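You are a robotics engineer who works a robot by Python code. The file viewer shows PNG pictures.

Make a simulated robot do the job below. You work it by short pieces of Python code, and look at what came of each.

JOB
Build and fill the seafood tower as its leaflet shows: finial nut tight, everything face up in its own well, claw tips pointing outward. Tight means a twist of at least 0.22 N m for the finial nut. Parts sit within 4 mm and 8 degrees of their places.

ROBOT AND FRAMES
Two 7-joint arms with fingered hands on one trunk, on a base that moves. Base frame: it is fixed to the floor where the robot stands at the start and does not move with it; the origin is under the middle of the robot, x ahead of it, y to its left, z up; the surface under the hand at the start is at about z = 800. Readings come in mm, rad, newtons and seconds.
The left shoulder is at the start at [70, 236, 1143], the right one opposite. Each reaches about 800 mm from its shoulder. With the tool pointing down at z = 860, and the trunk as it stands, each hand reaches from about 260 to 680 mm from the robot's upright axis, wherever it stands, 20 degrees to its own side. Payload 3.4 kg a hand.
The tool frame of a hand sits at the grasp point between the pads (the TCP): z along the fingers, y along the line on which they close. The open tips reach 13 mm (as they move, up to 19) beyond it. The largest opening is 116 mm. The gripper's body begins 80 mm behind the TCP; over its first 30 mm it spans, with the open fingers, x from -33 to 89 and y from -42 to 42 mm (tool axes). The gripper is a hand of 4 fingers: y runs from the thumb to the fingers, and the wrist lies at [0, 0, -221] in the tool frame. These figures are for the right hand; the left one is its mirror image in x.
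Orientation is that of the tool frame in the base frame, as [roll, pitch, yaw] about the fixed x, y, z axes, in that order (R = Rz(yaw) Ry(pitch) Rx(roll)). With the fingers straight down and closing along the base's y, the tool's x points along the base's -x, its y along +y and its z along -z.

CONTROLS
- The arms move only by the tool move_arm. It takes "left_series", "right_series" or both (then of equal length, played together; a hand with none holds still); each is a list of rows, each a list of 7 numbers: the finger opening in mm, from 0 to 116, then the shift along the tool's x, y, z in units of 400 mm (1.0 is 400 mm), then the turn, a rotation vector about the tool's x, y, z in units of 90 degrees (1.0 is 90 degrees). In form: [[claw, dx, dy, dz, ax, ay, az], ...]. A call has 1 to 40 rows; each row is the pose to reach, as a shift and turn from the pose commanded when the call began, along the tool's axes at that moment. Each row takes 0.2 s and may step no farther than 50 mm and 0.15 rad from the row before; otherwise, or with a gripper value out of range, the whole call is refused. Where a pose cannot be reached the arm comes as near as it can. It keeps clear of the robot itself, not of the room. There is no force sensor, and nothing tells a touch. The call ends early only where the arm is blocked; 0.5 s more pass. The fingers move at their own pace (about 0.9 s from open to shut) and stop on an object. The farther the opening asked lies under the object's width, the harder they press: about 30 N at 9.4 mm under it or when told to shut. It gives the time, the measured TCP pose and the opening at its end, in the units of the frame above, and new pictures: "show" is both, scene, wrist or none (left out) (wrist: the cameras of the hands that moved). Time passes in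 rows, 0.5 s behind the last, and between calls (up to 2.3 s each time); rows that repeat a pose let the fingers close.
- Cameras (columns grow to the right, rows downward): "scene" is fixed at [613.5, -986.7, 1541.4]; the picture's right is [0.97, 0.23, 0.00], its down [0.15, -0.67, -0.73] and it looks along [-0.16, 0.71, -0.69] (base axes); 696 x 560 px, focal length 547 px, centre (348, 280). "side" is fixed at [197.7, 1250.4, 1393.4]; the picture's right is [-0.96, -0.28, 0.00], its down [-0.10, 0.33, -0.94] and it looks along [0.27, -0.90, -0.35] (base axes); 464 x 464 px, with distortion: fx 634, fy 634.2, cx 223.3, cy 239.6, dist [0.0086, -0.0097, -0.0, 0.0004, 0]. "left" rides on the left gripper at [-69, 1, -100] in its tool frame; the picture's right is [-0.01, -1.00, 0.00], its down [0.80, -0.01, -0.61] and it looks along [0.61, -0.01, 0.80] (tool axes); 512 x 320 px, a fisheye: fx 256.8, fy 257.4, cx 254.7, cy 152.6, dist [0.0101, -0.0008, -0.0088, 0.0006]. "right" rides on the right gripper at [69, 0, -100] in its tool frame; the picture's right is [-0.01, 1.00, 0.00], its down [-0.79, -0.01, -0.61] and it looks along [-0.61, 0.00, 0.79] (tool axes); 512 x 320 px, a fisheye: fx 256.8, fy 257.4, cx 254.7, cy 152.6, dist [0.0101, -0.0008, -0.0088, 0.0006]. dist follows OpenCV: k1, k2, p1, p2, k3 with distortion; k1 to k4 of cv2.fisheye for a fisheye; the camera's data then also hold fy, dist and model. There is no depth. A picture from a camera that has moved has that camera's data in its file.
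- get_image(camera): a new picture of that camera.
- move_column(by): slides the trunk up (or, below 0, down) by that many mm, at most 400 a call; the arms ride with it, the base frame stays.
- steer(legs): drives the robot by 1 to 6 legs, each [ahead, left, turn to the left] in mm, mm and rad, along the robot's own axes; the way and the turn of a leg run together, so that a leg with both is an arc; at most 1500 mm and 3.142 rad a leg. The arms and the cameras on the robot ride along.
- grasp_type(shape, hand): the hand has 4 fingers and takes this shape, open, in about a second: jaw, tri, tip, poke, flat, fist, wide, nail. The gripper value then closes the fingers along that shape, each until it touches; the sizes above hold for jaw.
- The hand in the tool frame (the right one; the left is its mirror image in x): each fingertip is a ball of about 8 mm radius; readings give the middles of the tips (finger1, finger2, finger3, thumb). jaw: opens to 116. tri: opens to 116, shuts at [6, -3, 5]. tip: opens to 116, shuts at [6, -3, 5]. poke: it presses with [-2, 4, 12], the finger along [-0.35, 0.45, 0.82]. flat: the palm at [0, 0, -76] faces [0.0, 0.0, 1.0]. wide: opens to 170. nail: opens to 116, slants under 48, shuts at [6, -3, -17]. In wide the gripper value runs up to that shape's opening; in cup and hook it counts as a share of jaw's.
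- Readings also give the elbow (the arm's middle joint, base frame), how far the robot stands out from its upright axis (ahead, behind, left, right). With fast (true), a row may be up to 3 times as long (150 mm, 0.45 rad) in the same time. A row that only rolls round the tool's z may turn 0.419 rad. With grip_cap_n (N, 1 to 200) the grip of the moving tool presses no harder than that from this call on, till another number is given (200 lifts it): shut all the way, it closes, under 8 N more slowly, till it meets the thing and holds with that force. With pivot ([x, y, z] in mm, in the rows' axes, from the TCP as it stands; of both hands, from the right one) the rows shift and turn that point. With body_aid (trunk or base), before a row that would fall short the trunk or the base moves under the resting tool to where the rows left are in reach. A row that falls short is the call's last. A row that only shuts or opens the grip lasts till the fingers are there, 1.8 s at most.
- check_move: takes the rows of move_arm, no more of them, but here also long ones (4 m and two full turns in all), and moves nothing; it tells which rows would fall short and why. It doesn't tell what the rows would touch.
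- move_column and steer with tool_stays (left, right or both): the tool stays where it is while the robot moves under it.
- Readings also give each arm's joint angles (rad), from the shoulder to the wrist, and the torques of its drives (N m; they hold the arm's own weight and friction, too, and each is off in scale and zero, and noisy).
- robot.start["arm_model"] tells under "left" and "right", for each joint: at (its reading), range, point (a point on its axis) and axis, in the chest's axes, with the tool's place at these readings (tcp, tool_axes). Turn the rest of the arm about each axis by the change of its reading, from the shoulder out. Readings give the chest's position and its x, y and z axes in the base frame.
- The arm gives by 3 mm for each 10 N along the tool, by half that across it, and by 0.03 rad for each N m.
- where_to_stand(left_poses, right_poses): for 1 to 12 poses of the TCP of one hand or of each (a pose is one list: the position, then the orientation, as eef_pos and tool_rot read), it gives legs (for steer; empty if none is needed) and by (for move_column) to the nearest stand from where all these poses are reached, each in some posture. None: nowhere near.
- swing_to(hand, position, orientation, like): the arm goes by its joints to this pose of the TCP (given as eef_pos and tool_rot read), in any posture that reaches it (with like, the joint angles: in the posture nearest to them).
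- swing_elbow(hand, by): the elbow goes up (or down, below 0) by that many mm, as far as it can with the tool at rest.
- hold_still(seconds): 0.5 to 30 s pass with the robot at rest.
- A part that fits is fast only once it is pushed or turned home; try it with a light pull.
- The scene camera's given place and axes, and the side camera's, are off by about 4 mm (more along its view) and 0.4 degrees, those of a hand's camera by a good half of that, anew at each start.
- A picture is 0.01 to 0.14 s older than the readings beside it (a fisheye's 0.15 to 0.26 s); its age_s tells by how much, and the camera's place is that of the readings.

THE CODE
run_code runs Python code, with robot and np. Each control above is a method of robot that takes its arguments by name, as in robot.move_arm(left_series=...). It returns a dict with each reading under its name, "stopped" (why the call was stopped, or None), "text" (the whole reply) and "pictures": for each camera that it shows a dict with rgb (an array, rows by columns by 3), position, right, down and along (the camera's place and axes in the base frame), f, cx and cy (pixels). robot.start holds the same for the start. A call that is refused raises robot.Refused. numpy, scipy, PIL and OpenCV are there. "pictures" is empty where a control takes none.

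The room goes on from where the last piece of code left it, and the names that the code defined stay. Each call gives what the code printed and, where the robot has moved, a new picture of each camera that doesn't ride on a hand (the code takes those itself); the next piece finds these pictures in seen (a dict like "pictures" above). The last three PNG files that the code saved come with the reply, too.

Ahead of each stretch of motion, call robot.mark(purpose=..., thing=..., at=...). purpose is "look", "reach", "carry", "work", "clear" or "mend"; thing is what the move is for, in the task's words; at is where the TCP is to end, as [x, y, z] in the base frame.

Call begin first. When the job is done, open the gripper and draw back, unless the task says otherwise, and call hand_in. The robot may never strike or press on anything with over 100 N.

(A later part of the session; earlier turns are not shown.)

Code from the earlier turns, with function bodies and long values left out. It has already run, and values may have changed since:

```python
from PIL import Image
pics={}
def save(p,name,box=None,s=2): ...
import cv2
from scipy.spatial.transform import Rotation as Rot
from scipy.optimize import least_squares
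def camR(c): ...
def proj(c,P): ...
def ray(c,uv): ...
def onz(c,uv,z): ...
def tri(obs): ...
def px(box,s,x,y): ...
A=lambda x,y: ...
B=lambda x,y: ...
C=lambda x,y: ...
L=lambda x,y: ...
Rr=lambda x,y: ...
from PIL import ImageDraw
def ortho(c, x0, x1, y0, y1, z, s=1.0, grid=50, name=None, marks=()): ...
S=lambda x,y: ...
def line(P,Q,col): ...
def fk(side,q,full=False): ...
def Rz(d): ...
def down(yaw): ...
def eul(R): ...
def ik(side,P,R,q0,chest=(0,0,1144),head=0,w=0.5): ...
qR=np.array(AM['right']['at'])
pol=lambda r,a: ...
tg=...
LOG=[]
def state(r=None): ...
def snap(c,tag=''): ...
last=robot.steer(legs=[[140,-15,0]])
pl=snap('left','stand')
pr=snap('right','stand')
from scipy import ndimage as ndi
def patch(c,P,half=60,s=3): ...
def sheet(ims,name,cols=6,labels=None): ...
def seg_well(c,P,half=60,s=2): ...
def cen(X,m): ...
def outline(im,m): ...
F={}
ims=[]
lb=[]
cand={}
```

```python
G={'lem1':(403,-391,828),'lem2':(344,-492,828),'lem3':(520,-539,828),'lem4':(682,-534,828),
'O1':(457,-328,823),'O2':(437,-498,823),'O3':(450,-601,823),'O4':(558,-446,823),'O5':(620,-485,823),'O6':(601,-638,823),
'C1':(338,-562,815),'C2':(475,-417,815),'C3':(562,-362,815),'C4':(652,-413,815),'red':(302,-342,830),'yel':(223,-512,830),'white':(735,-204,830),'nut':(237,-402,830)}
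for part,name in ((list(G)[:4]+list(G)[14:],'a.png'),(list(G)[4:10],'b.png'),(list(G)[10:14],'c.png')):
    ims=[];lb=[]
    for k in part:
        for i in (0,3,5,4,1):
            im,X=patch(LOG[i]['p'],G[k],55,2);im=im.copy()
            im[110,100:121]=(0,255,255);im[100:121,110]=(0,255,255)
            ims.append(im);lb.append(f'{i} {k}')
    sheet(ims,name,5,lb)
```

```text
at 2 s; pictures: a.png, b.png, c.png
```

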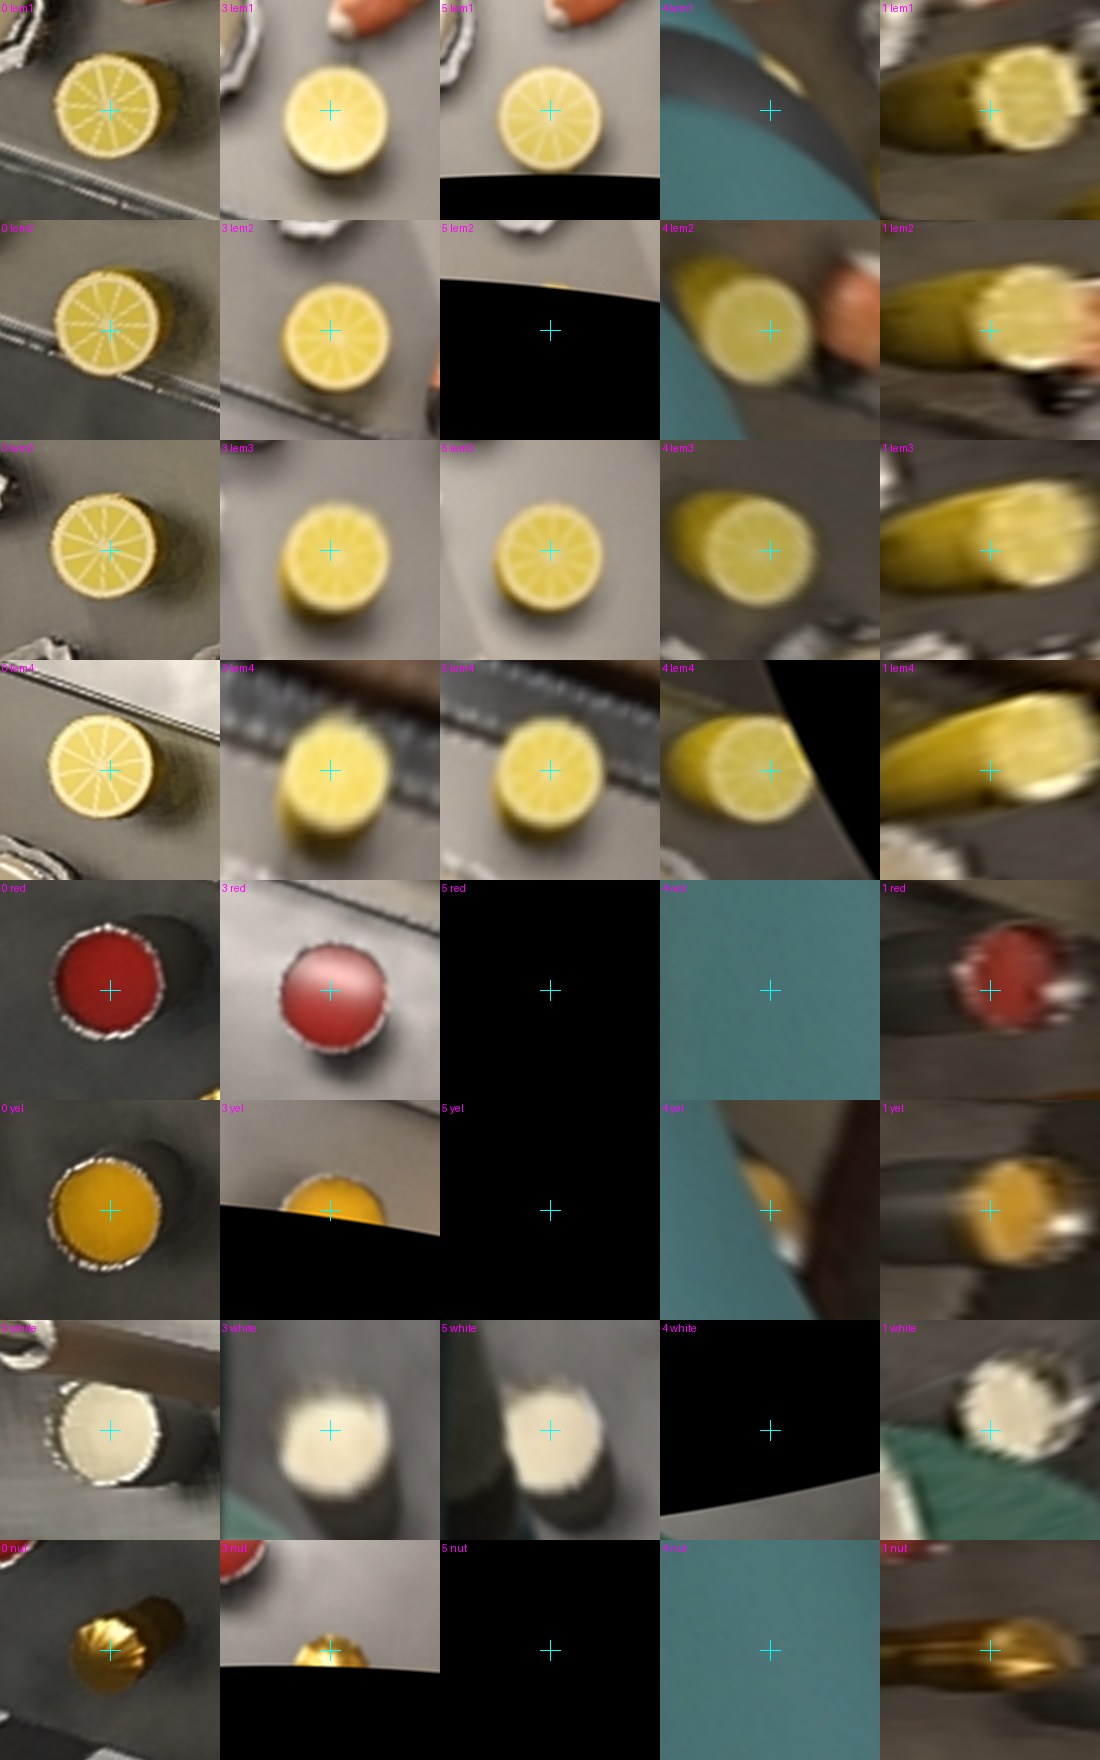

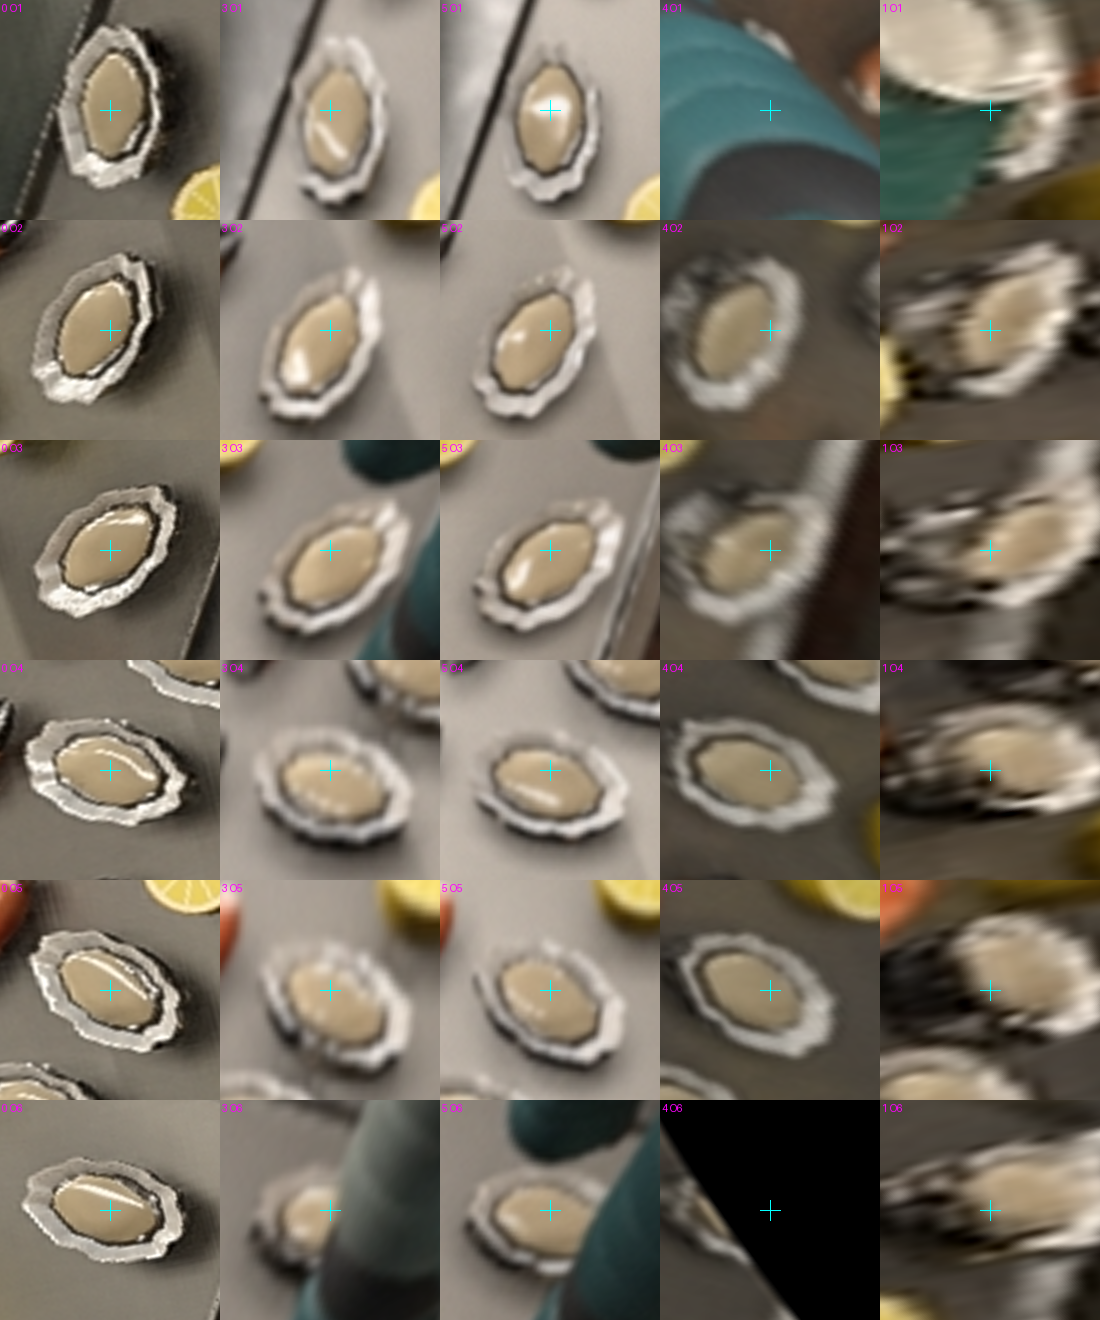

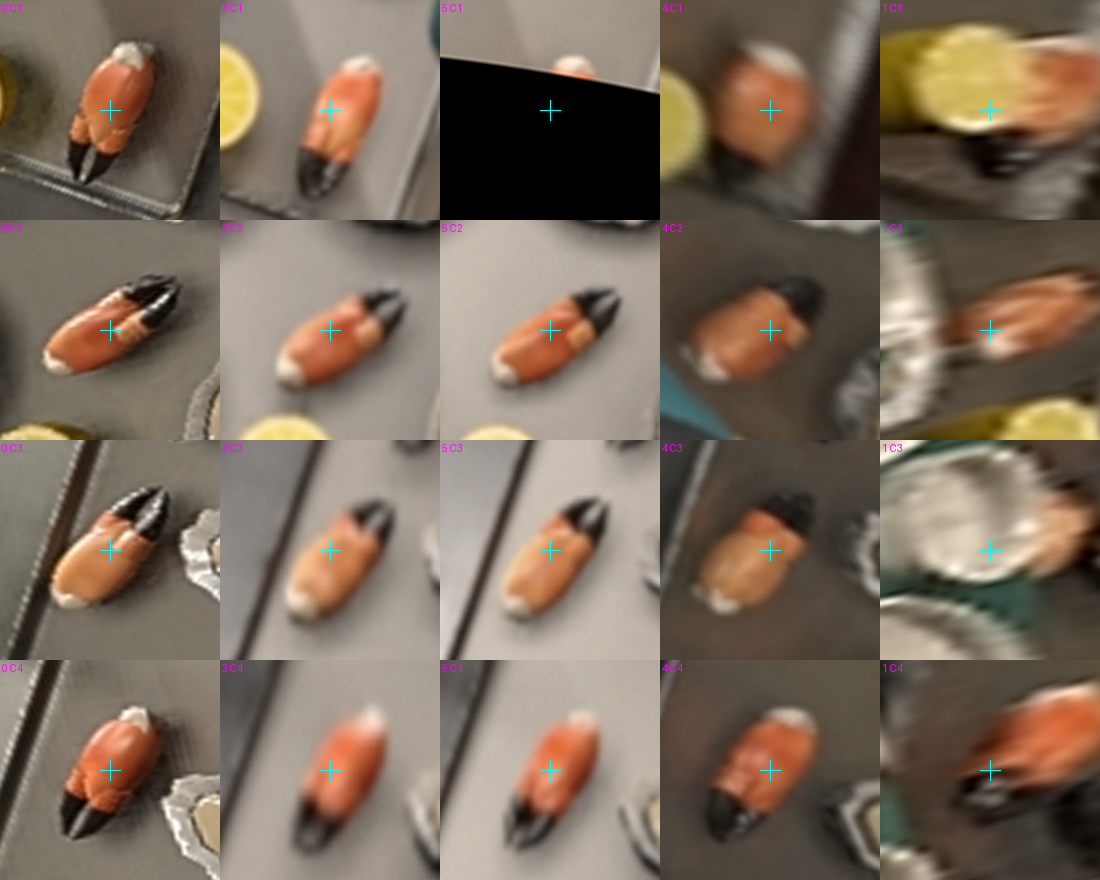

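```python
def ellfit(c,P,a,b=None,ang=0,search=5,sign=-1,chan=None,free=(0,1),it=3,s=1.0,mask=None,ret=False):
    # fit ellipse edge on plane z=P[2]; sign -1: bright inside
    b=a if b is None else b
    img=c['rgb'].astype(np.float32)
    g=img.mean(2) if chan is None else (img@np.array(chan,np.float32))
    par=np.array([P[0],P[1],a,b,ang],float);t=np.linspace(0,2*np.pi,90,endpoint=False)
    for k in range(it):
        R2=Rz(par[4])[:2,:2]
        e=np.stack([par[2]*np.cos(t),par[3]*np.sin(t)],1)@R2.T+par[:2]
        n=np.stack([np.cos(t)/par[2],np.sin(t)/par[3]],1)@R2.T;n/=np.linalg.norm(n,axis=1)[:,None]
        sr=search if k==0 else min(search,2.5)
        d=np.arange(-sr-1,sr+1.01,.2)
        X=e[:,None,:]+d[None,:,None]*n[:,None,:]
        uv=proj(c,np.concatenate([X,np.full(X.shape[:2]+(1,),P[2])],-1).reshape(-1,3))
        v=ndi.map_coordinates(g,[uv[:,1],uv[:,0]],order=3,mode='nearest').reshape(X.shape[:2])
        gr=sign*ndi.gaussian_filter1d(v,2.5*s,axis=1,order=1)[:,5:-5];j=gr.argmax(1);st=gr.max(1)
        pts=e+d[5:-5][j][:,None]*n
        ok=(j>0)&(j<gr.shape[1]-1)&(st>0.25*np.median(st))
        u0=proj(c,np.c_[pts,np.full(len(pts),P[2])]);h,w=g.shape
        ok&=(u0[:,0]>2)&(u0[:,0]<w-3)&(u0[:,1]>2)&(u0[:,1]<h-3)
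        if mask is not None: ok&=mask(np.degrees(t+np.radians(par[4]))%360)
        def res(x):
            p=par.copy();p[list(free)]=x
            if a==b:p[3]=p[2]
            q=(pts[ok]-p[:2])@Rz(p[4])[:2,:2];r=np.hypot(q[:,0]/p[2],q[:,1]/p[3])
            return (r-1)*r/np.hypot(q[:,0]/p[2]**2,q[:,1]/p[3]**2)
        so=least_squares(res,par[list(free)],loss='cauchy',f_scale=.4);par[list(free)]=so.x
        if a==b:par[3]=par[2]
    if ret:return par,np.median(abs(so.fun)),pts[ok]
    return par,np.median(abs(so.fun))
def seg_meat(c,P):
    im,X=patch(c,P,45,2);f=im.astype(float)
    m=((f[...,0]-f[...,2])/(f[...,0]+1)>0.235)&(f[...,0]>110)&(f[...,1]/(f[...,0]+1)>.75)&((f[...,0]-f[...,2])/(f[...,0]+1)<0.5)
    m=ndi.binary_opening(m,iterations=3)
    lab,n=ndi.label(m)
    keep=[k for k in range(1,n+1) if np.hypot(*(np.array(ndi.center_of_mass(lab==k))-90))<45]
    pts=np.argwhere(np.isin(lab,keep))[:,::-1].astype(np.int32)
    mm=np.zeros(m.shape,np.uint8);cv2.fillConvexPoly(mm,cv2.convexHull(pts),1)
    return im,X,mm>0
OBS=[] # (log index, name, uv, sigma)
ims=[];lb=[]
for k,views in {'O1':(0,3,5),'O2':(0,3,5,4),'O3':(0,3,5),'O4':(0,3,5,4),'O5':(0,3,5,4),'O6':(0,)}.items():
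    for i in views:
        im,X,m=seg_meat(LOG[i]['p'],G[k]);c,ax,an=cen(X,m);print(k,i,c,ax,round(an,1))
        ims.append(outline(im,m));lb.append(f'{i} {k}');OBS.append((i,k,proj(LOG[i]['p'],c)[0],.7))
sheet(ims,'a.png',7,lb)
def tile(k,i,dx,dy):return (G[k][0]-(dy-110)/2,G[k][1]-(dx-110)/2,G[k][2])
for k,i,dx,dy in [('lem1',0,106,105),('lem1',3,116,119),('lem1',5,109,119),('lem2',0,107,103),('lem2',3,117,117),('lem2',4,98,111),('lem3',0,103,106),('lem3',3,117,114),('lem3',5,109,116),('lem3',4,100,112),('lem4',0,101,107),('lem4',3,116,114),('lem4',5,109,113),('lem4',4,98,110)]:
    P=tile(k,i,dx,dy);par,r=ellfit(LOG[i]['p'],P,26,search=3,free=(0,1,2),chan=(.5,.5,0));print(k,i,np.array(P),par,round(r,2))
    OBS.append((i,k,proj(LOG[i]['p'],[par[0],par[1],P[2]])[0],.3 if i!=4 else .5))
for k,i,dx,dy in [('lem1',1,149,98),('lem2',1,150,97),('lem3',1,158,93),('lem4',1,160,86),('red',0,107,102),('red',3,114,117),('red',1,143,97),('yel',0,104,113),('yel',1,145,110),('white',0,105,111),('white',1,140,87),('white',3,113,116)]:
    OBS.append((i,k,proj(LOG[i]['p'],tile(k,i,dx,dy))[0],.5))
for key in [(2,'w131'),(2,'w191'),(2,'w251'),(2,'r161'),(2,'s135'),(2,'s225'),(2,'t180'),(4,'w71'),(4,'w131'),(4,'w191'),(4,'w311'),(4,'r41'),(4,'r161'),(4,'s45'),(4,'s135'),(4,'s315'),(4,'t270')]:
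    OBS.append((key[0],key[1],cand[key][0],.3));print(key,*cand[key][1:])
for key in [(0,'w11'),(0,'w71'),(0,'w251'),(0,'w311'),(0,'r41'),(0,'r281'),(0,'s135'),(0,'s45'),(0,'s315'),(0,'t270'),(5,'w191'),(5,'r161'),(1,'s45'),(1,'s135'),(1,'t90')]:
    OBS.append((key[0],key[1],cand[key][0],.7));print(key,*cand[key][1:])
```

```text
O1 0 [ 458.86 -328.64  823.  ] [48.52 29.78] 173.3
O1 3 [ 458.13 -333.61  823.  ] [39.2  25.97] 27.8
O1 5 [ 453.48 -328.    823.  ] [52.17 31.03] 169.8
O2 0 [ 437.19 -490.05  823.  ] [47.91 30.  ] 144.2
O2 3 [ 431.9  -493.51  823.  ] [43.85 35.42] 141.5
O2 5 [ 431.92 -490.68  823.  ] [52.7 31.6] 147.6
O2 4 [ 436.61 -479.85  823.  ] [50.81 30.36] 146.4
O3 0 [ 450.17 -599.43  823.  ] [49.76 29.51] 125.1
O3 3 [ 443.69 -602.69  823.  ] [53.14 35.37] 121.3
O3 5 [ 444.95 -601.29  823.  ] [52.17 33.46] 130.2
O4 0 [ 556.48 -445.05  823.  ] [48.42 29.17] 73.3
O4 3 [ 548.99 -447.14  823.  ] [55.46 22.87] 70.3
O4 5 [ 550.5  -445.61  823.  ] [53.04 26.99] 71.4
O4 4 [ 555.97 -435.88  823.  ] [50.17 29.27] 66.3
O5 0 [ 619.7  -483.49  823.  ] [50.17 28.85] 58.8
O5 3 [ 610.39 -486.59  823.  ] [53.16 27.66] 59.6
O5 5 [ 614.52 -484.79  823.  ] [54.   28.03] 55.7
O5 4 [ 619.78 -476.73  823.  ] [50.22 30.63] 58.2
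O6 0 [ 600.75 -635.2   823.  ] [49.72 29.12] 74.5
lem1 0 [ 405.5 -389.   828. ] [ 404.65 -389.75   25.57   25.57    0.  ] 0.11
lem1 3 [ 398.5 -394.   828. ] [ 398.25 -394.14   25.73   25.73    0.  ] 0.28
lem1 5 [ 398.5 -390.5  828. ] [ 398.41 -391.03   25.39   25.39    0.  ] 0.1
lem2 0 [ 347.5 -490.5  828. ] [ 347.12 -490.4    25.7    25.7     0.  ] 0.11
lem2 3 [ 340.5 -495.5  828. ] [ 340.31 -495.51   26.01   26.01    0.  ] 0.11
lem2 4 [ 343.5 -486.   828. ] [ 343.67 -485.05   26.42   26.42    0.  ] 0.35
lem3 0 [ 522.  -535.5  828. ] [ 521.86 -535.84   25.69   25.69    0.  ] 0.11
lem3 3 [ 518.  -542.5  828. ] [ 516.3  -542.33   26.17   26.17    0.  ] 0.3
lem3 5 [ 517.  -538.5  828. ] [ 516.74 -539.1    26.04   26.04    0.  ] 0.15
lem3 4 [ 519. -534.  828.] [ 518.84 -533.48   26.48   26.48    0.  ] 0.3
lem4 0 [ 683.5 -529.5  828. ] [ 683.82 -529.59   25.65   25.65    0.  ] 0.12
lem4 3 [ 680. -537.  828.] [ 679.63 -537.35   26.56   26.56    0.  ] 0.58
lem4 5 [ 680.5 -533.5  828. ] [ 680.99 -533.98   26.46   26.46    0.  ] 0.37
lem4 4 [ 682. -528.  828.] [ 682.38 -528.98   26.44   26.44    0.  ] 0.29
(2, 'w131') [428.72  41.71 858.  ] [102.31  65.44] 132.5922334015895
(2, 'w191') [385.1  -83.12 858.  ] [104.3   65.26] 12.384608229536212
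(2, 'w251') [ 471.   -183.71  858.  ] [105.05  64.63] 69.54495584029587
(2, 'r161') [377.19 -10.16 858.  ] [67.22 64.06] 8.919009175256775
(2, 's135') [518.21 379.96 812.  ] [63.   58.31] 118.80844774331224
(2, 's225') [520.15 254.99 812.  ] [59.95 58.84] 114.91217420778857
(2, 't180') [507.66 317.   812.  ] [99.44 46.83] 0.6677508013673616
(4, 'w71') [556.34  67.94 858.  ] [100.43  67.33] 69.27026653445905
(4, 'w131') [426.96  42.62 858.  ] [104.78  68.28] 135.31185850204486
(4, 'w191') [383.21 -82.53 858.  ] [109.23  65.33] 11.460364612823838
(4, 'w311') [ 599.34 -159.25  858.  ] [101.87  68.98] 129.32767322911465
(4, 'r41') [623.6   37.94 858.  ] [64.98 63.68] 168.42859578823817
(4, 'r161') [375.59  -9.41 858.  ] [72.29 64.47] 2.9583449264382295
(4, 's45') [641.88 383.66 812.  ] [62.22 59.62] 85.05253762871808
(4, 's135') [516.99 381.26 812.  ] [65.49 58.37] 136.05682885137708
(4, 's315') [643.19 258.06 812.  ] [60.81 58.98] 130.15494626019262
(4, 't270') [581.13 244.12 812.  ] [100.86  46.48] 92.79794579640226
(0, 'w11') [645.79 -40.21 858.  ] [100.64  70.22] 3.924733491242108
(0, 'w71') [558.37  59.28 858.  ] [103.96  66.93] 76.83956123446993
(0, 'w251') [ 472.27 -190.03  858.  ] [101.86  67.64] 77.62404526534065
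(0, 'w311') [ 601.52 -163.96  858.  ] [104.07  63.61] 129.54315337181072
(0, 'r41') [625.16  31.52 858.  ] [66.54 63.8 ] 109.64503609429788
(0, 'r281') [ 543.11 -208.24  858.  ] [70.09 62.32] 123.7653720679446
(0, 's135') [517.23 366.71 812.  ] [65.96 58.44] 119.70740289593402
(0, 's45') [641.18 370.   812.  ] [63.49 59.65] 92.27445174140394
(0, 's315') [642.6  245.81 812.  ] [62.44 58.56] 96.83693902225843
(0, 't270') [581.38 231.77 812.  ] [104.12  45.29] 92.83113827606967
(5, 'w191') [382.08 -88.59 858.  ] [101.59  72.37] 6.5339938054911215
(5, 'r161') [373.44 -15.54 858.  ] [72.29 64.09] 108.7089814423363
(1, 's45') [650.28 367.38 812.  ] [75.35 55.63] 97.85270146504291
(1, 's135') [524.32 367.25 812.  ] [74.28 56.22] 93.79665989472407
(1, 't90') [587.38 375.74 812.  ] [98.72 43.94] 91.33950328258668
at 2 s; pictures: a.png
```

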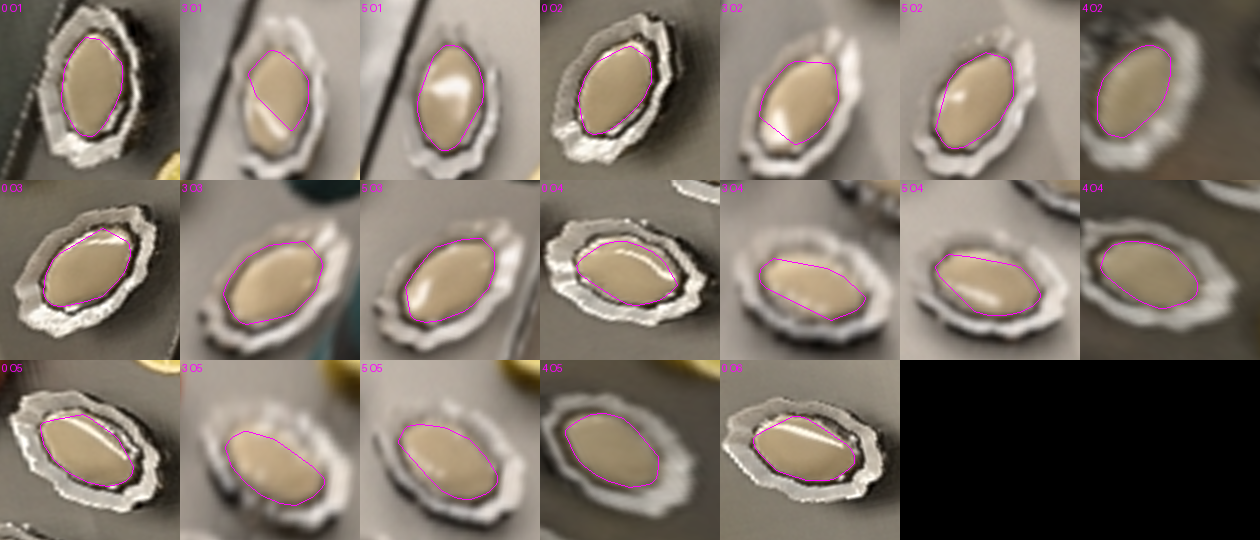

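```python
OBS=[o for o in OBS if o[1][0]!='O']
oa={'O1':173,'O2':147,'O3':128,'O4':71,'O5':57,'O6':73}
init={('O1',0):(458.9,-328.6),('O1',3):(453,-331),('O1',5):(453.5,-328),('O2',0):(437,-490),('O2',3):(430.5,-493.5),('O2',5):(431.5,-490.7),('O2',4):(436.6,-480),('O3',0):(450.5,-599.4),('O3',3):(444,-602.7),('O3',5):(445,-601.3),('O4',0):(556.5,-445),('O4',5):(552,-445.6),('O4',4):(556,-436),('O5',0):(620,-483.5),('O5',5):(615.5,-484.8),('O5',4):(619.8,-476.7),('O6',0):(601,-635.5)}
for (k,i),xy in init.items():
    par,r=ellfit(LOG[i]['p'],(*xy,823),26,15.5,oa[k],search=3,free=(0,1,2,3,4));print(k,i,par,round(r,2))
    OBS.append((i,k,proj(LOG[i]['p'],[par[0],par[1],823])[0],.5))
for k,o in [('pegtop',[(0,A(449,435)[1]),(1,C(602,296)[1]),(2,L(596,52)[1])]),('hubtop',[(0,A(633,181)[1]),(1,C(299,621)[1]),(2,L(115,10)[1]),(4,L(138,159)[1])]),('posttop',[(0,A(986,622)[1]),(1,C(374,16)[1]),(5,Rr(627,524)[1])])]:
    for i,uv in o:OBS.append((i,k,uv,.7))
CAL={c:np.zeros(6) for c in pics};DP={}
def adj(c,d):
    R=camR(c);o=dict(c);Rn=Rot.from_rotvec(d[3:]/1000).as_matrix()@R
    o['position']=c['position']+R.T@d[:3];o['right'],o['down'],o['along']=Rn;return o
def cam(i):
    e=LOG[i];return adj(e['p'],CAL[e['cam']]+DP.get(i,0))
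PT={}
def BA(verbose=True):
    global PT
    names=sorted({o[1] for o in OBS if sum(p[1]==o[1] for p in OBS)>1})
    ob=[o for o in OBS if o[1] in names]
    P0=[PT[n] if n in PT else tri([(cam(o[0]),o[2]) for o in ob if o[1]==n])[0] for n in names]
    cs=list(CAL);hi=sorted({o[0] for o in ob if LOG[o[0]]['cam'] in('left','right')})
    byi={i:[o for o in ob if o[0]==i] for i in {o[0] for o in ob}}
    pre={i:([names.index(o[1]) for o in v],np.array([o[2] for o in v]),np.array([o[3] for o in v])[:,None]) for i,v in byi.items()}
    def un(x):
        return dict(zip(cs,x[:24].reshape(4,6))),dict(zip(hi,x[24:24+6*len(hi)].reshape(-1,6))),x[24+6*len(hi):].reshape(-1,3)
    def f(x):
        ca,dp,P=un(x);r=[]
        for i,(ix,uv,sg) in pre.items():
            c=adj(LOG[i]['p'],ca[LOG[i]['cam']]+dp.get(i,0))
            e=((proj(c,P[ix])-uv)/sg).ravel();r.append(np.sign(e)*np.sqrt(2*4*(np.sqrt(1+e*e/4)-1)))
        for c in cs:r.append(ca[c]/(np.array([3,3,6,5,5,5]) if c in('scene','side') else np.array([1.6,1.6,2.5,3,3,3])))
        for i in hi:r.append(dp[i]/np.array([.6,.6,.6,1.8,1.8,1.8]))
        r.append(extra(ca,dict(zip(names,P))))
        return np.concatenate(r)
    x0=np.concatenate([np.concatenate([CAL[c] for c in cs])]+[DP.get(i,np.zeros(6)) for i in hi]+P0)
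    s=least_squares(f,x0,max_nfev=25)
    ca,dp,P=un(s.x);CAL.update(ca);DP.update(dp);PT=dict(zip(names,P))
    cov=np.sqrt(np.diag(np.linalg.inv(s.jac.T@s.jac)));sc,_,sp=un(cov)
    if verbose:
        print('rms',np.sqrt(np.mean(s.fun**2)))
        for c in cs:print(c,CAL[c],sc[c])
        for n,q in zip(names,sp):print(n,PT[n],q,[(o[0],float(np.linalg.norm(proj(cam(o[0]),PT[n])[0]-o[2]).round(1))) for o in ob if o[1]==n])
def extra(ca,P):
    r=[(P[f'lem{i}'][2]-P['lem1'][2])/.3 for i in (2,3,4)]+[(P[f'O{i}'][2]-P['O1'][2])/.7 for i in (2,3,4,5)]
    r+=[(P[k][2]-P['r161'][2])/.7 for k in P if k[0]=='w' and k[1]!='h' or k in('r41','r281')]
    return np.array(r)
BA()
def toolR(st,s):return Rot.from_euler('xyz',st[s+'_tool_rot']).as_matrix()
def tips(st,s):return np.array(st[s+'_eef_pos'])+np.array(st[s+'_fingertips'])@toolR(st,s).T
def over(i,spheres=(),curves=(),box=None,s=3,c=None):
    c=c or cam(i);im=Image.fromarray(c['rgb']);box=box or (0,0,im.width,im.height)
    im=im.crop(box);im=im.resize((int(im.width*s),int(im.height*s)),Image.BICUBIC);d=ImageDraw.Draw(im)
    f=lambda P:[tuple(q) for q in (proj(c,P)-box[:2]+.5)*s-.5]
    t=np.linspace(0,2*np.pi,41)
    for P,r in spheres:
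        v=P-c['position'];v/=np.linalg.norm(v);a=np.cross(v,[.3,.5,.8]);a/=np.linalg.norm(a);b=np.cross(v,a)
        d.line(f(P+r*(np.outer(np.cos(t),a)+np.outer(np.sin(t),b))),fill=(255,0,255))
    for cu in curves:d.line(f(np.array(cu)),fill=(255,0,255))
    return np.array(im)
sheet([over(4,[(p,8) for p in tips(LOG[4]['st'],'left')],box=(70,70,440,200),s=4),over(5,[(p,8) for p in tips(LOG[5]['st'],'right')],box=(70,70,440,200),s=4)],'a.png',1)
sp=[(p,8) for s_ in ('left','right') for p in tips(LOG[0]['st'],s_)]
sheet([over(0,sp,box=(165,145,265,245),s=6),over(0,sp,box=(360,40,460,140),s=6),over(1,sp,box=(205,95,305,195),s=6),over(1,sp,box=(335,50,435,150),s=6)],'b.png',2)
```

```text
O1 0 [ 459.05 -329.97   25.58   14.79  178.48] 0.36
O1 3 [ 449.96 -331.14   25.42   15.25  175.19] 0.35
O1 5 [ 452.11 -328.28   25.6    15.32  176.59] 0.29
O2 0 [ 437.38 -490.83   25.23   15.51  151.12] 0.32
O2 3 [ 428.73 -492.59   26.15   14.92  150.96] 0.49
O2 5 [ 430.14 -489.55   24.96   15.72  147.83] 0.49
O2 4 [ 437.24 -479.22   24.71   13.65  147.79] 0.31
O3 0 [ 450.72 -600.11   25.82   15.42  130.49] 0.3
O3 3 [ 441.61 -602.51   24.65   14.99  132.44] 0.23
O3 5 [ 443.64 -599.85   25.25   14.87  131.06] 0.3
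O4 0 [ 557.64 -445.11   25.89   15.93   75.71] 0.31
O4 5 [ 551.23 -444.27   25.38   15.3    75.45] 0.46
O4 4 [ 556.52 -434.04   24.83   15.04   75.27] 0.32
O5 0 [ 620.81 -484.44   25.71   15.54   57.23] 0.33
O5 5 [ 614.7  -484.42   25.41   15.71   56.11] 0.4
O5 4 [ 619.81 -475.72   24.69   14.94   57.93] 0.33
O6 0 [ 601.44 -635.34   25.67   15.1    72.71] 0.31
rms 0.3553514944578211
scene [-2.3   0.26 -6.44 -2.06  0.4  -2.33] [2.21 2.27 3.06 1.94 2.03 2.18]
side [ 1.47  1.43 -2.09  3.99 -1.98  3.98] [2.48 2.66 4.67 1.74 1.6  2.88]
left [ 1.41  0.18  1.16  1.34 -2.5  -0.36] [1.39 1.36 1.61 2.41 2.09 2.02]
right [ 1.79  1.34  1.43  0.56 -3.59 -0.39] [1.37 1.35 1.58 2.23 2.29 2.1 ]
O1 [ 455.02 -325.32  819.25] [1.49 1.57 1.83] [(0, 0.0), (3, 0.1), (5, 0.1)]
O2 [ 433.2  -488.24  819.15] [1.51 1.68 1.87] [(0, 0.2), (3, 0.2), (5, 0.1), (4, 0.3)]
O3 [ 446.48 -599.09  819.25] [1.57 1.91 1.87] [(0, 0.1), (3, 0.1), (5, 0.1)]
O4 [ 554.9  -442.18  819.18] [1.53 1.68 1.86] [(0, 0.1), (5, 0.2), (4, 0.2)]
O5 [ 618.83 -482.69  819.46] [1.6  1.77 1.85] [(0, 0.1), (5, 0.1), (4, 0.2)]
hubtop [579.13 312.36 827.73] [1.71 2.42 2.  ] [(0, 0.5), (1, 0.0), (2, 0.3), (4, 0.4)]
lem1 [ 400.65 -388.94  828.14] [1.43 1.51 1.79] [(0, 0.2), (3, 0.1), (5, 0.2), (1, 0.1)]
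lem2 [ 342.86 -490.37  828.13] [1.51 1.66 1.81] [(0, 0.0), (3, 0.1), (4, 0.3), (1, 0.1)]
lem3 [ 518.77 -536.6   828.1 ] [1.49 1.74 1.8 ] [(0, 0.1), (3, 0.1), (5, 0.1), (4, 0.1), (1, 0.2)]
lem4 [ 682.06 -531.05  828.22] [1.64 1.8  1.8 ] [(0, 0.1), (3, 0.1), (5, 0.2), (4, 0.3), (1, 0.3)]
pegtop [512.88 -61.54 877.84] [1.54 1.59 1.98] [(0, 0.4), (1, 0.1), (2, 0.3)]
posttop [ 751.34 -295.47  990.84] [1.82 1.88 1.91] [(0, 0.4), (1, 0.6), (5, 0.6)]
r161 [375.43 -12.62 858.08] [1.61 1.46 1.75] [(2, 0.0), (4, 0.0), (5, 0.2)]
r41 [622.98  35.04 858.18] [1.47 1.58 1.86] [(4, 0.0), (0, 0.4)]
red [ 301.2  -339.24  830.14] [1.56 1.61 2.03] [(0, 0.2), (3, 0.2), (1, 0.1)]
s135 [515.95 376.74 811.38] [1.7  2.48 1.95] [(2, 0.1), (4, 0.0), (0, 0.3), (1, 0.3)]
s315 [641.7  255.57 809.85] [1.72 3.47 4.02] [(4, 0.0), (0, 0.0)]
s45 [640.53 378.68 811.96] [1.73 2.57 2.04] [(4, 0.0), (0, 0.2), (1, 0.0)]
t270 [579.66 241.39 810.09] [1.87 3.11 3.68] [(4, 0.0), (0, 0.0)]
w131 [426.94  39.27 858.13] [1.58 1.53 1.86] [(2, 0.0), (4, 0.1)]
w191 [383.35 -85.56 858.15] [1.59 1.41 1.81] [(2, 0.0), (4, 0.1), (5, 0.4)]
w251 [ 469.23 -186.17  857.9 ] [1.51 1.54 1.81] [(2, 0.0), (0, 0.3)]
w311 [ 599.02 -161.71  858.15] [1.45 1.46 1.81] [(4, 0.1), (0, 0.4)]
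w71 [555.88  64.8  858.08] [1.5  1.63 1.86] [(4, 0.0), (0, 0.3)]
white [ 734.11 -199.21  829.61] [1.74 1.9  2.02] [(0, 0.3), (1, 0.2), (3, 0.4)]
yel [ 216.39 -508.92  830.36] [1.88 2.12 2.29] [(0, 0.1), (1, 0.2)]
at 2 s; pictures: a.png, b.png
```

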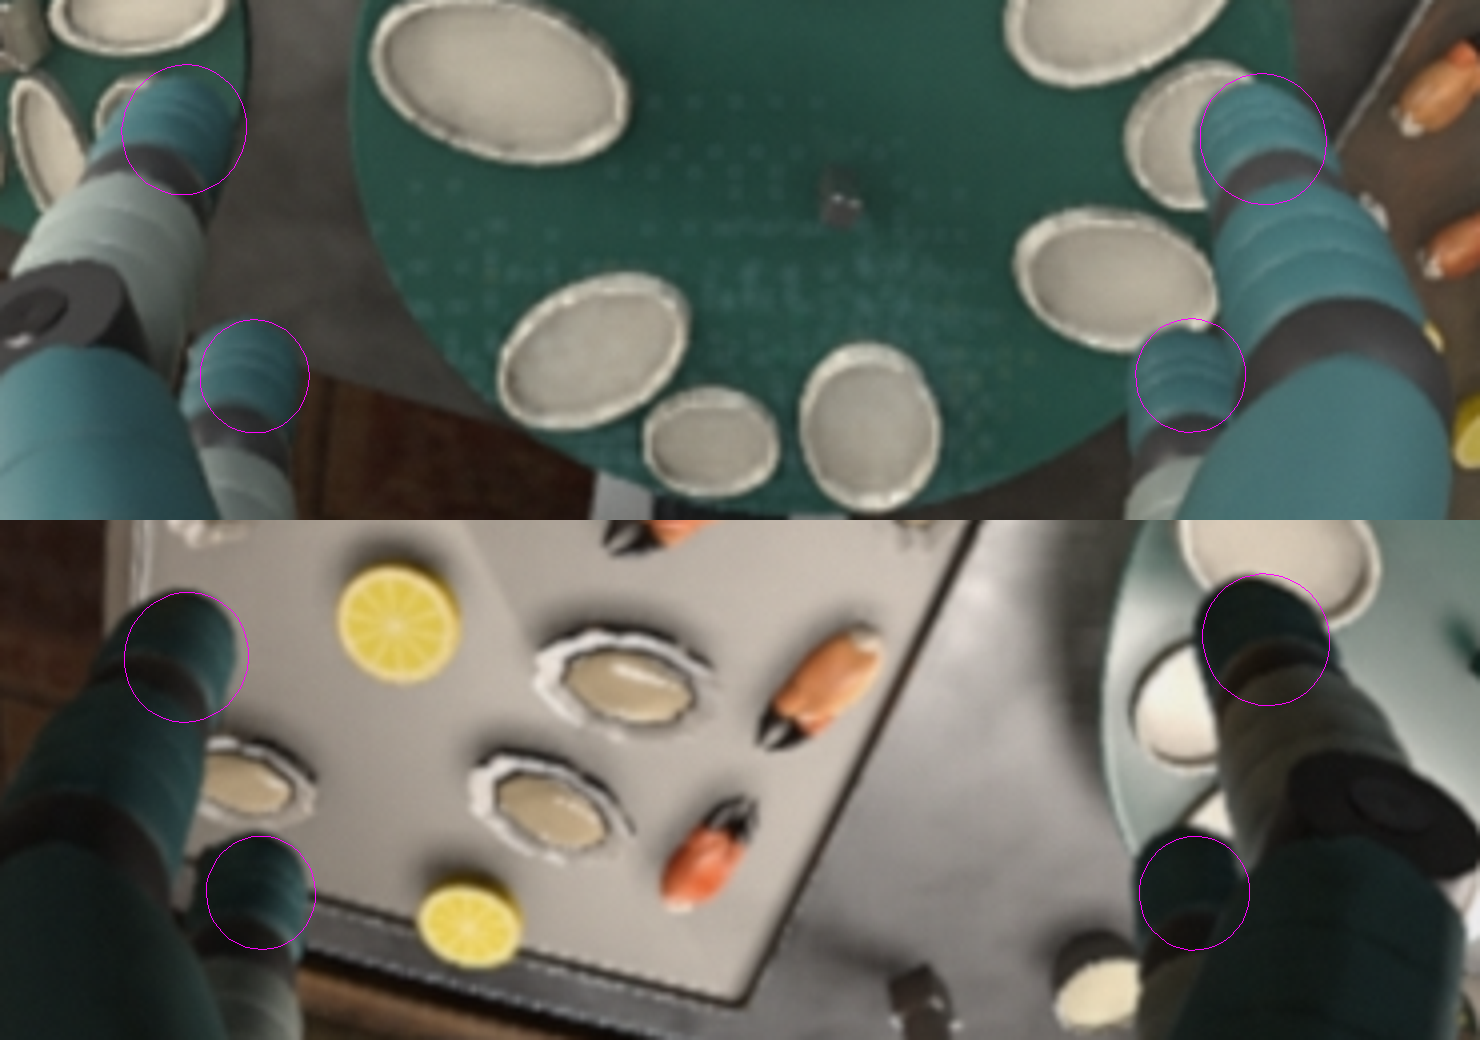

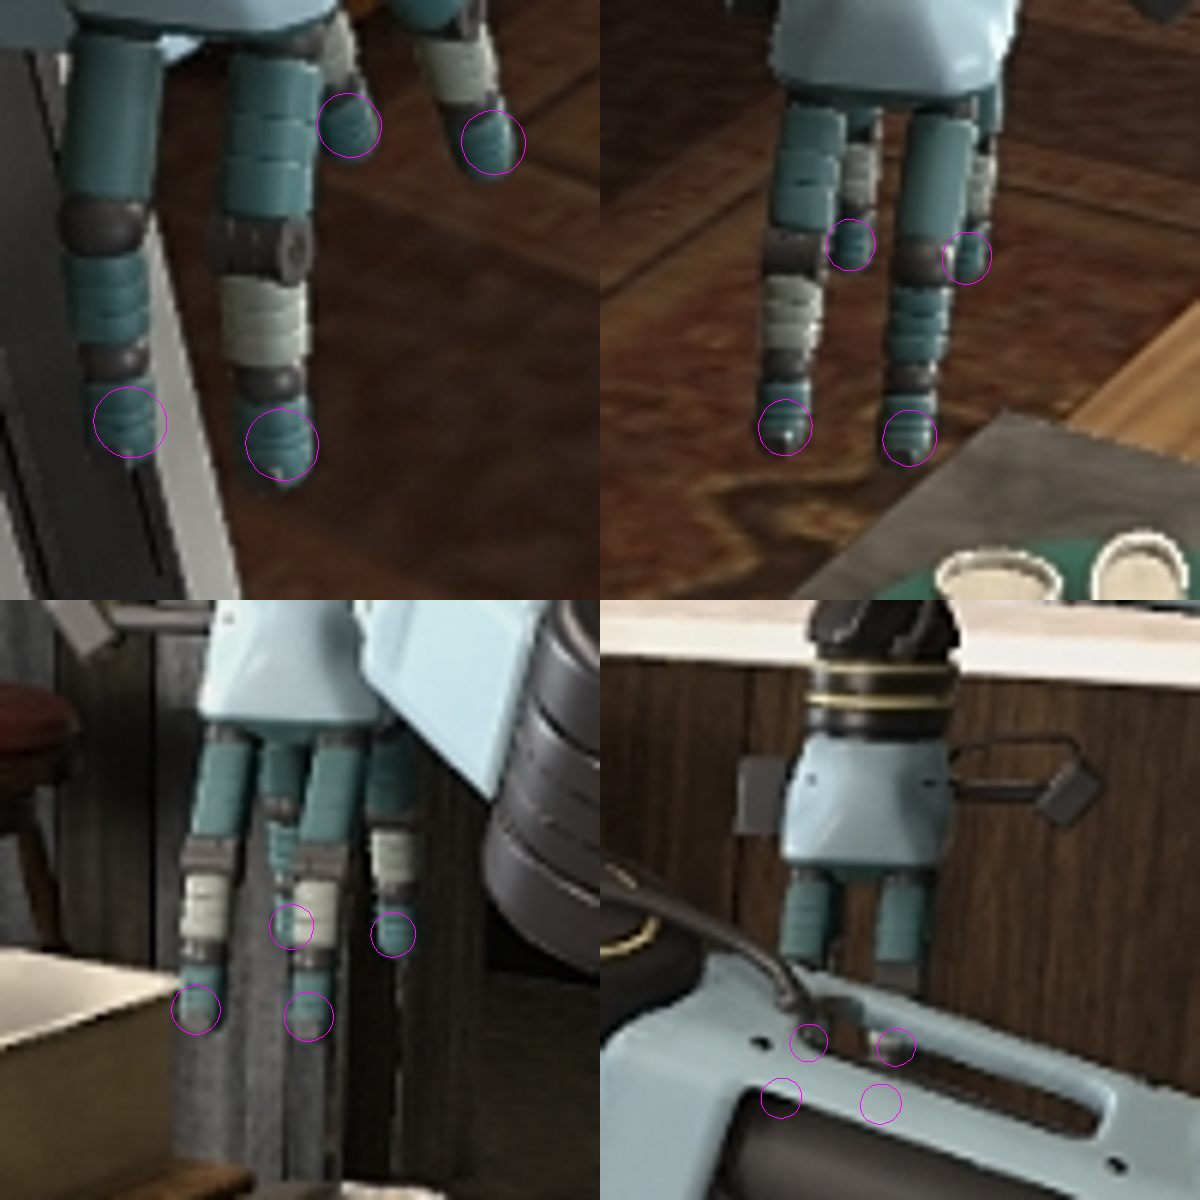

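```python
c0=np.array([512.9,-61.0]);PH=10.7
def ell(x,y,z,a,b=None,ang=0):
    b=b or a;t=np.linspace(0,2*np.pi,61)
    q=np.stack([a*np.cos(t),b*np.sin(t),0*t],1)@Rz(ang).T;return q+[x,y,z]
def wellpos(a,r=132.3):return c0+r*np.array([np.cos(np.radians(a)),np.sin(np.radians(a))])
cv=[ell(*wellpos(PH+60*k),z,50.5,32.5,PH+60*k) for k in range(6) for z in (862,)]+[ell(*wellpos(PH+30+120*k,146),862,32) for k in range(3)]+[ell(*c0,853,186)]
a=over(1,curves=cv,box=(160,215,345,300),s=8)
b=over(1,box=(160,215,345,300),s=8)
sheet([a,b],'a.png',1)
a=over(0,curves=cv,box=(305,165,500,285),s=7);Image.fromarray(a).save('b.png')
oa={'O1':177,'O2':149.5,'O3':131,'O4':75.5,'O5':57,'O6':72.7}
PT['O6']=onz(cam(0),[o[2] for o in OBS if o[1]=='O6'][0],819.3);print(PT['O6'])
cv=[ell(*PT[k][:2],z,41,25,oa[k]) for k in oa for z in (823,)]+[ell(*PT[f'lem{i}'],25.7) for i in (1,2,3,4)]
sheet([over(1,curves=cv,box=(215,185,365,235),s=10),over(1,box=(215,185,365,235),s=10)],'c.png',1)
```

```text
[ 598.88 -635.28  819.3 ]
at 2 s; pictures: a.png, b.png, c.png
```

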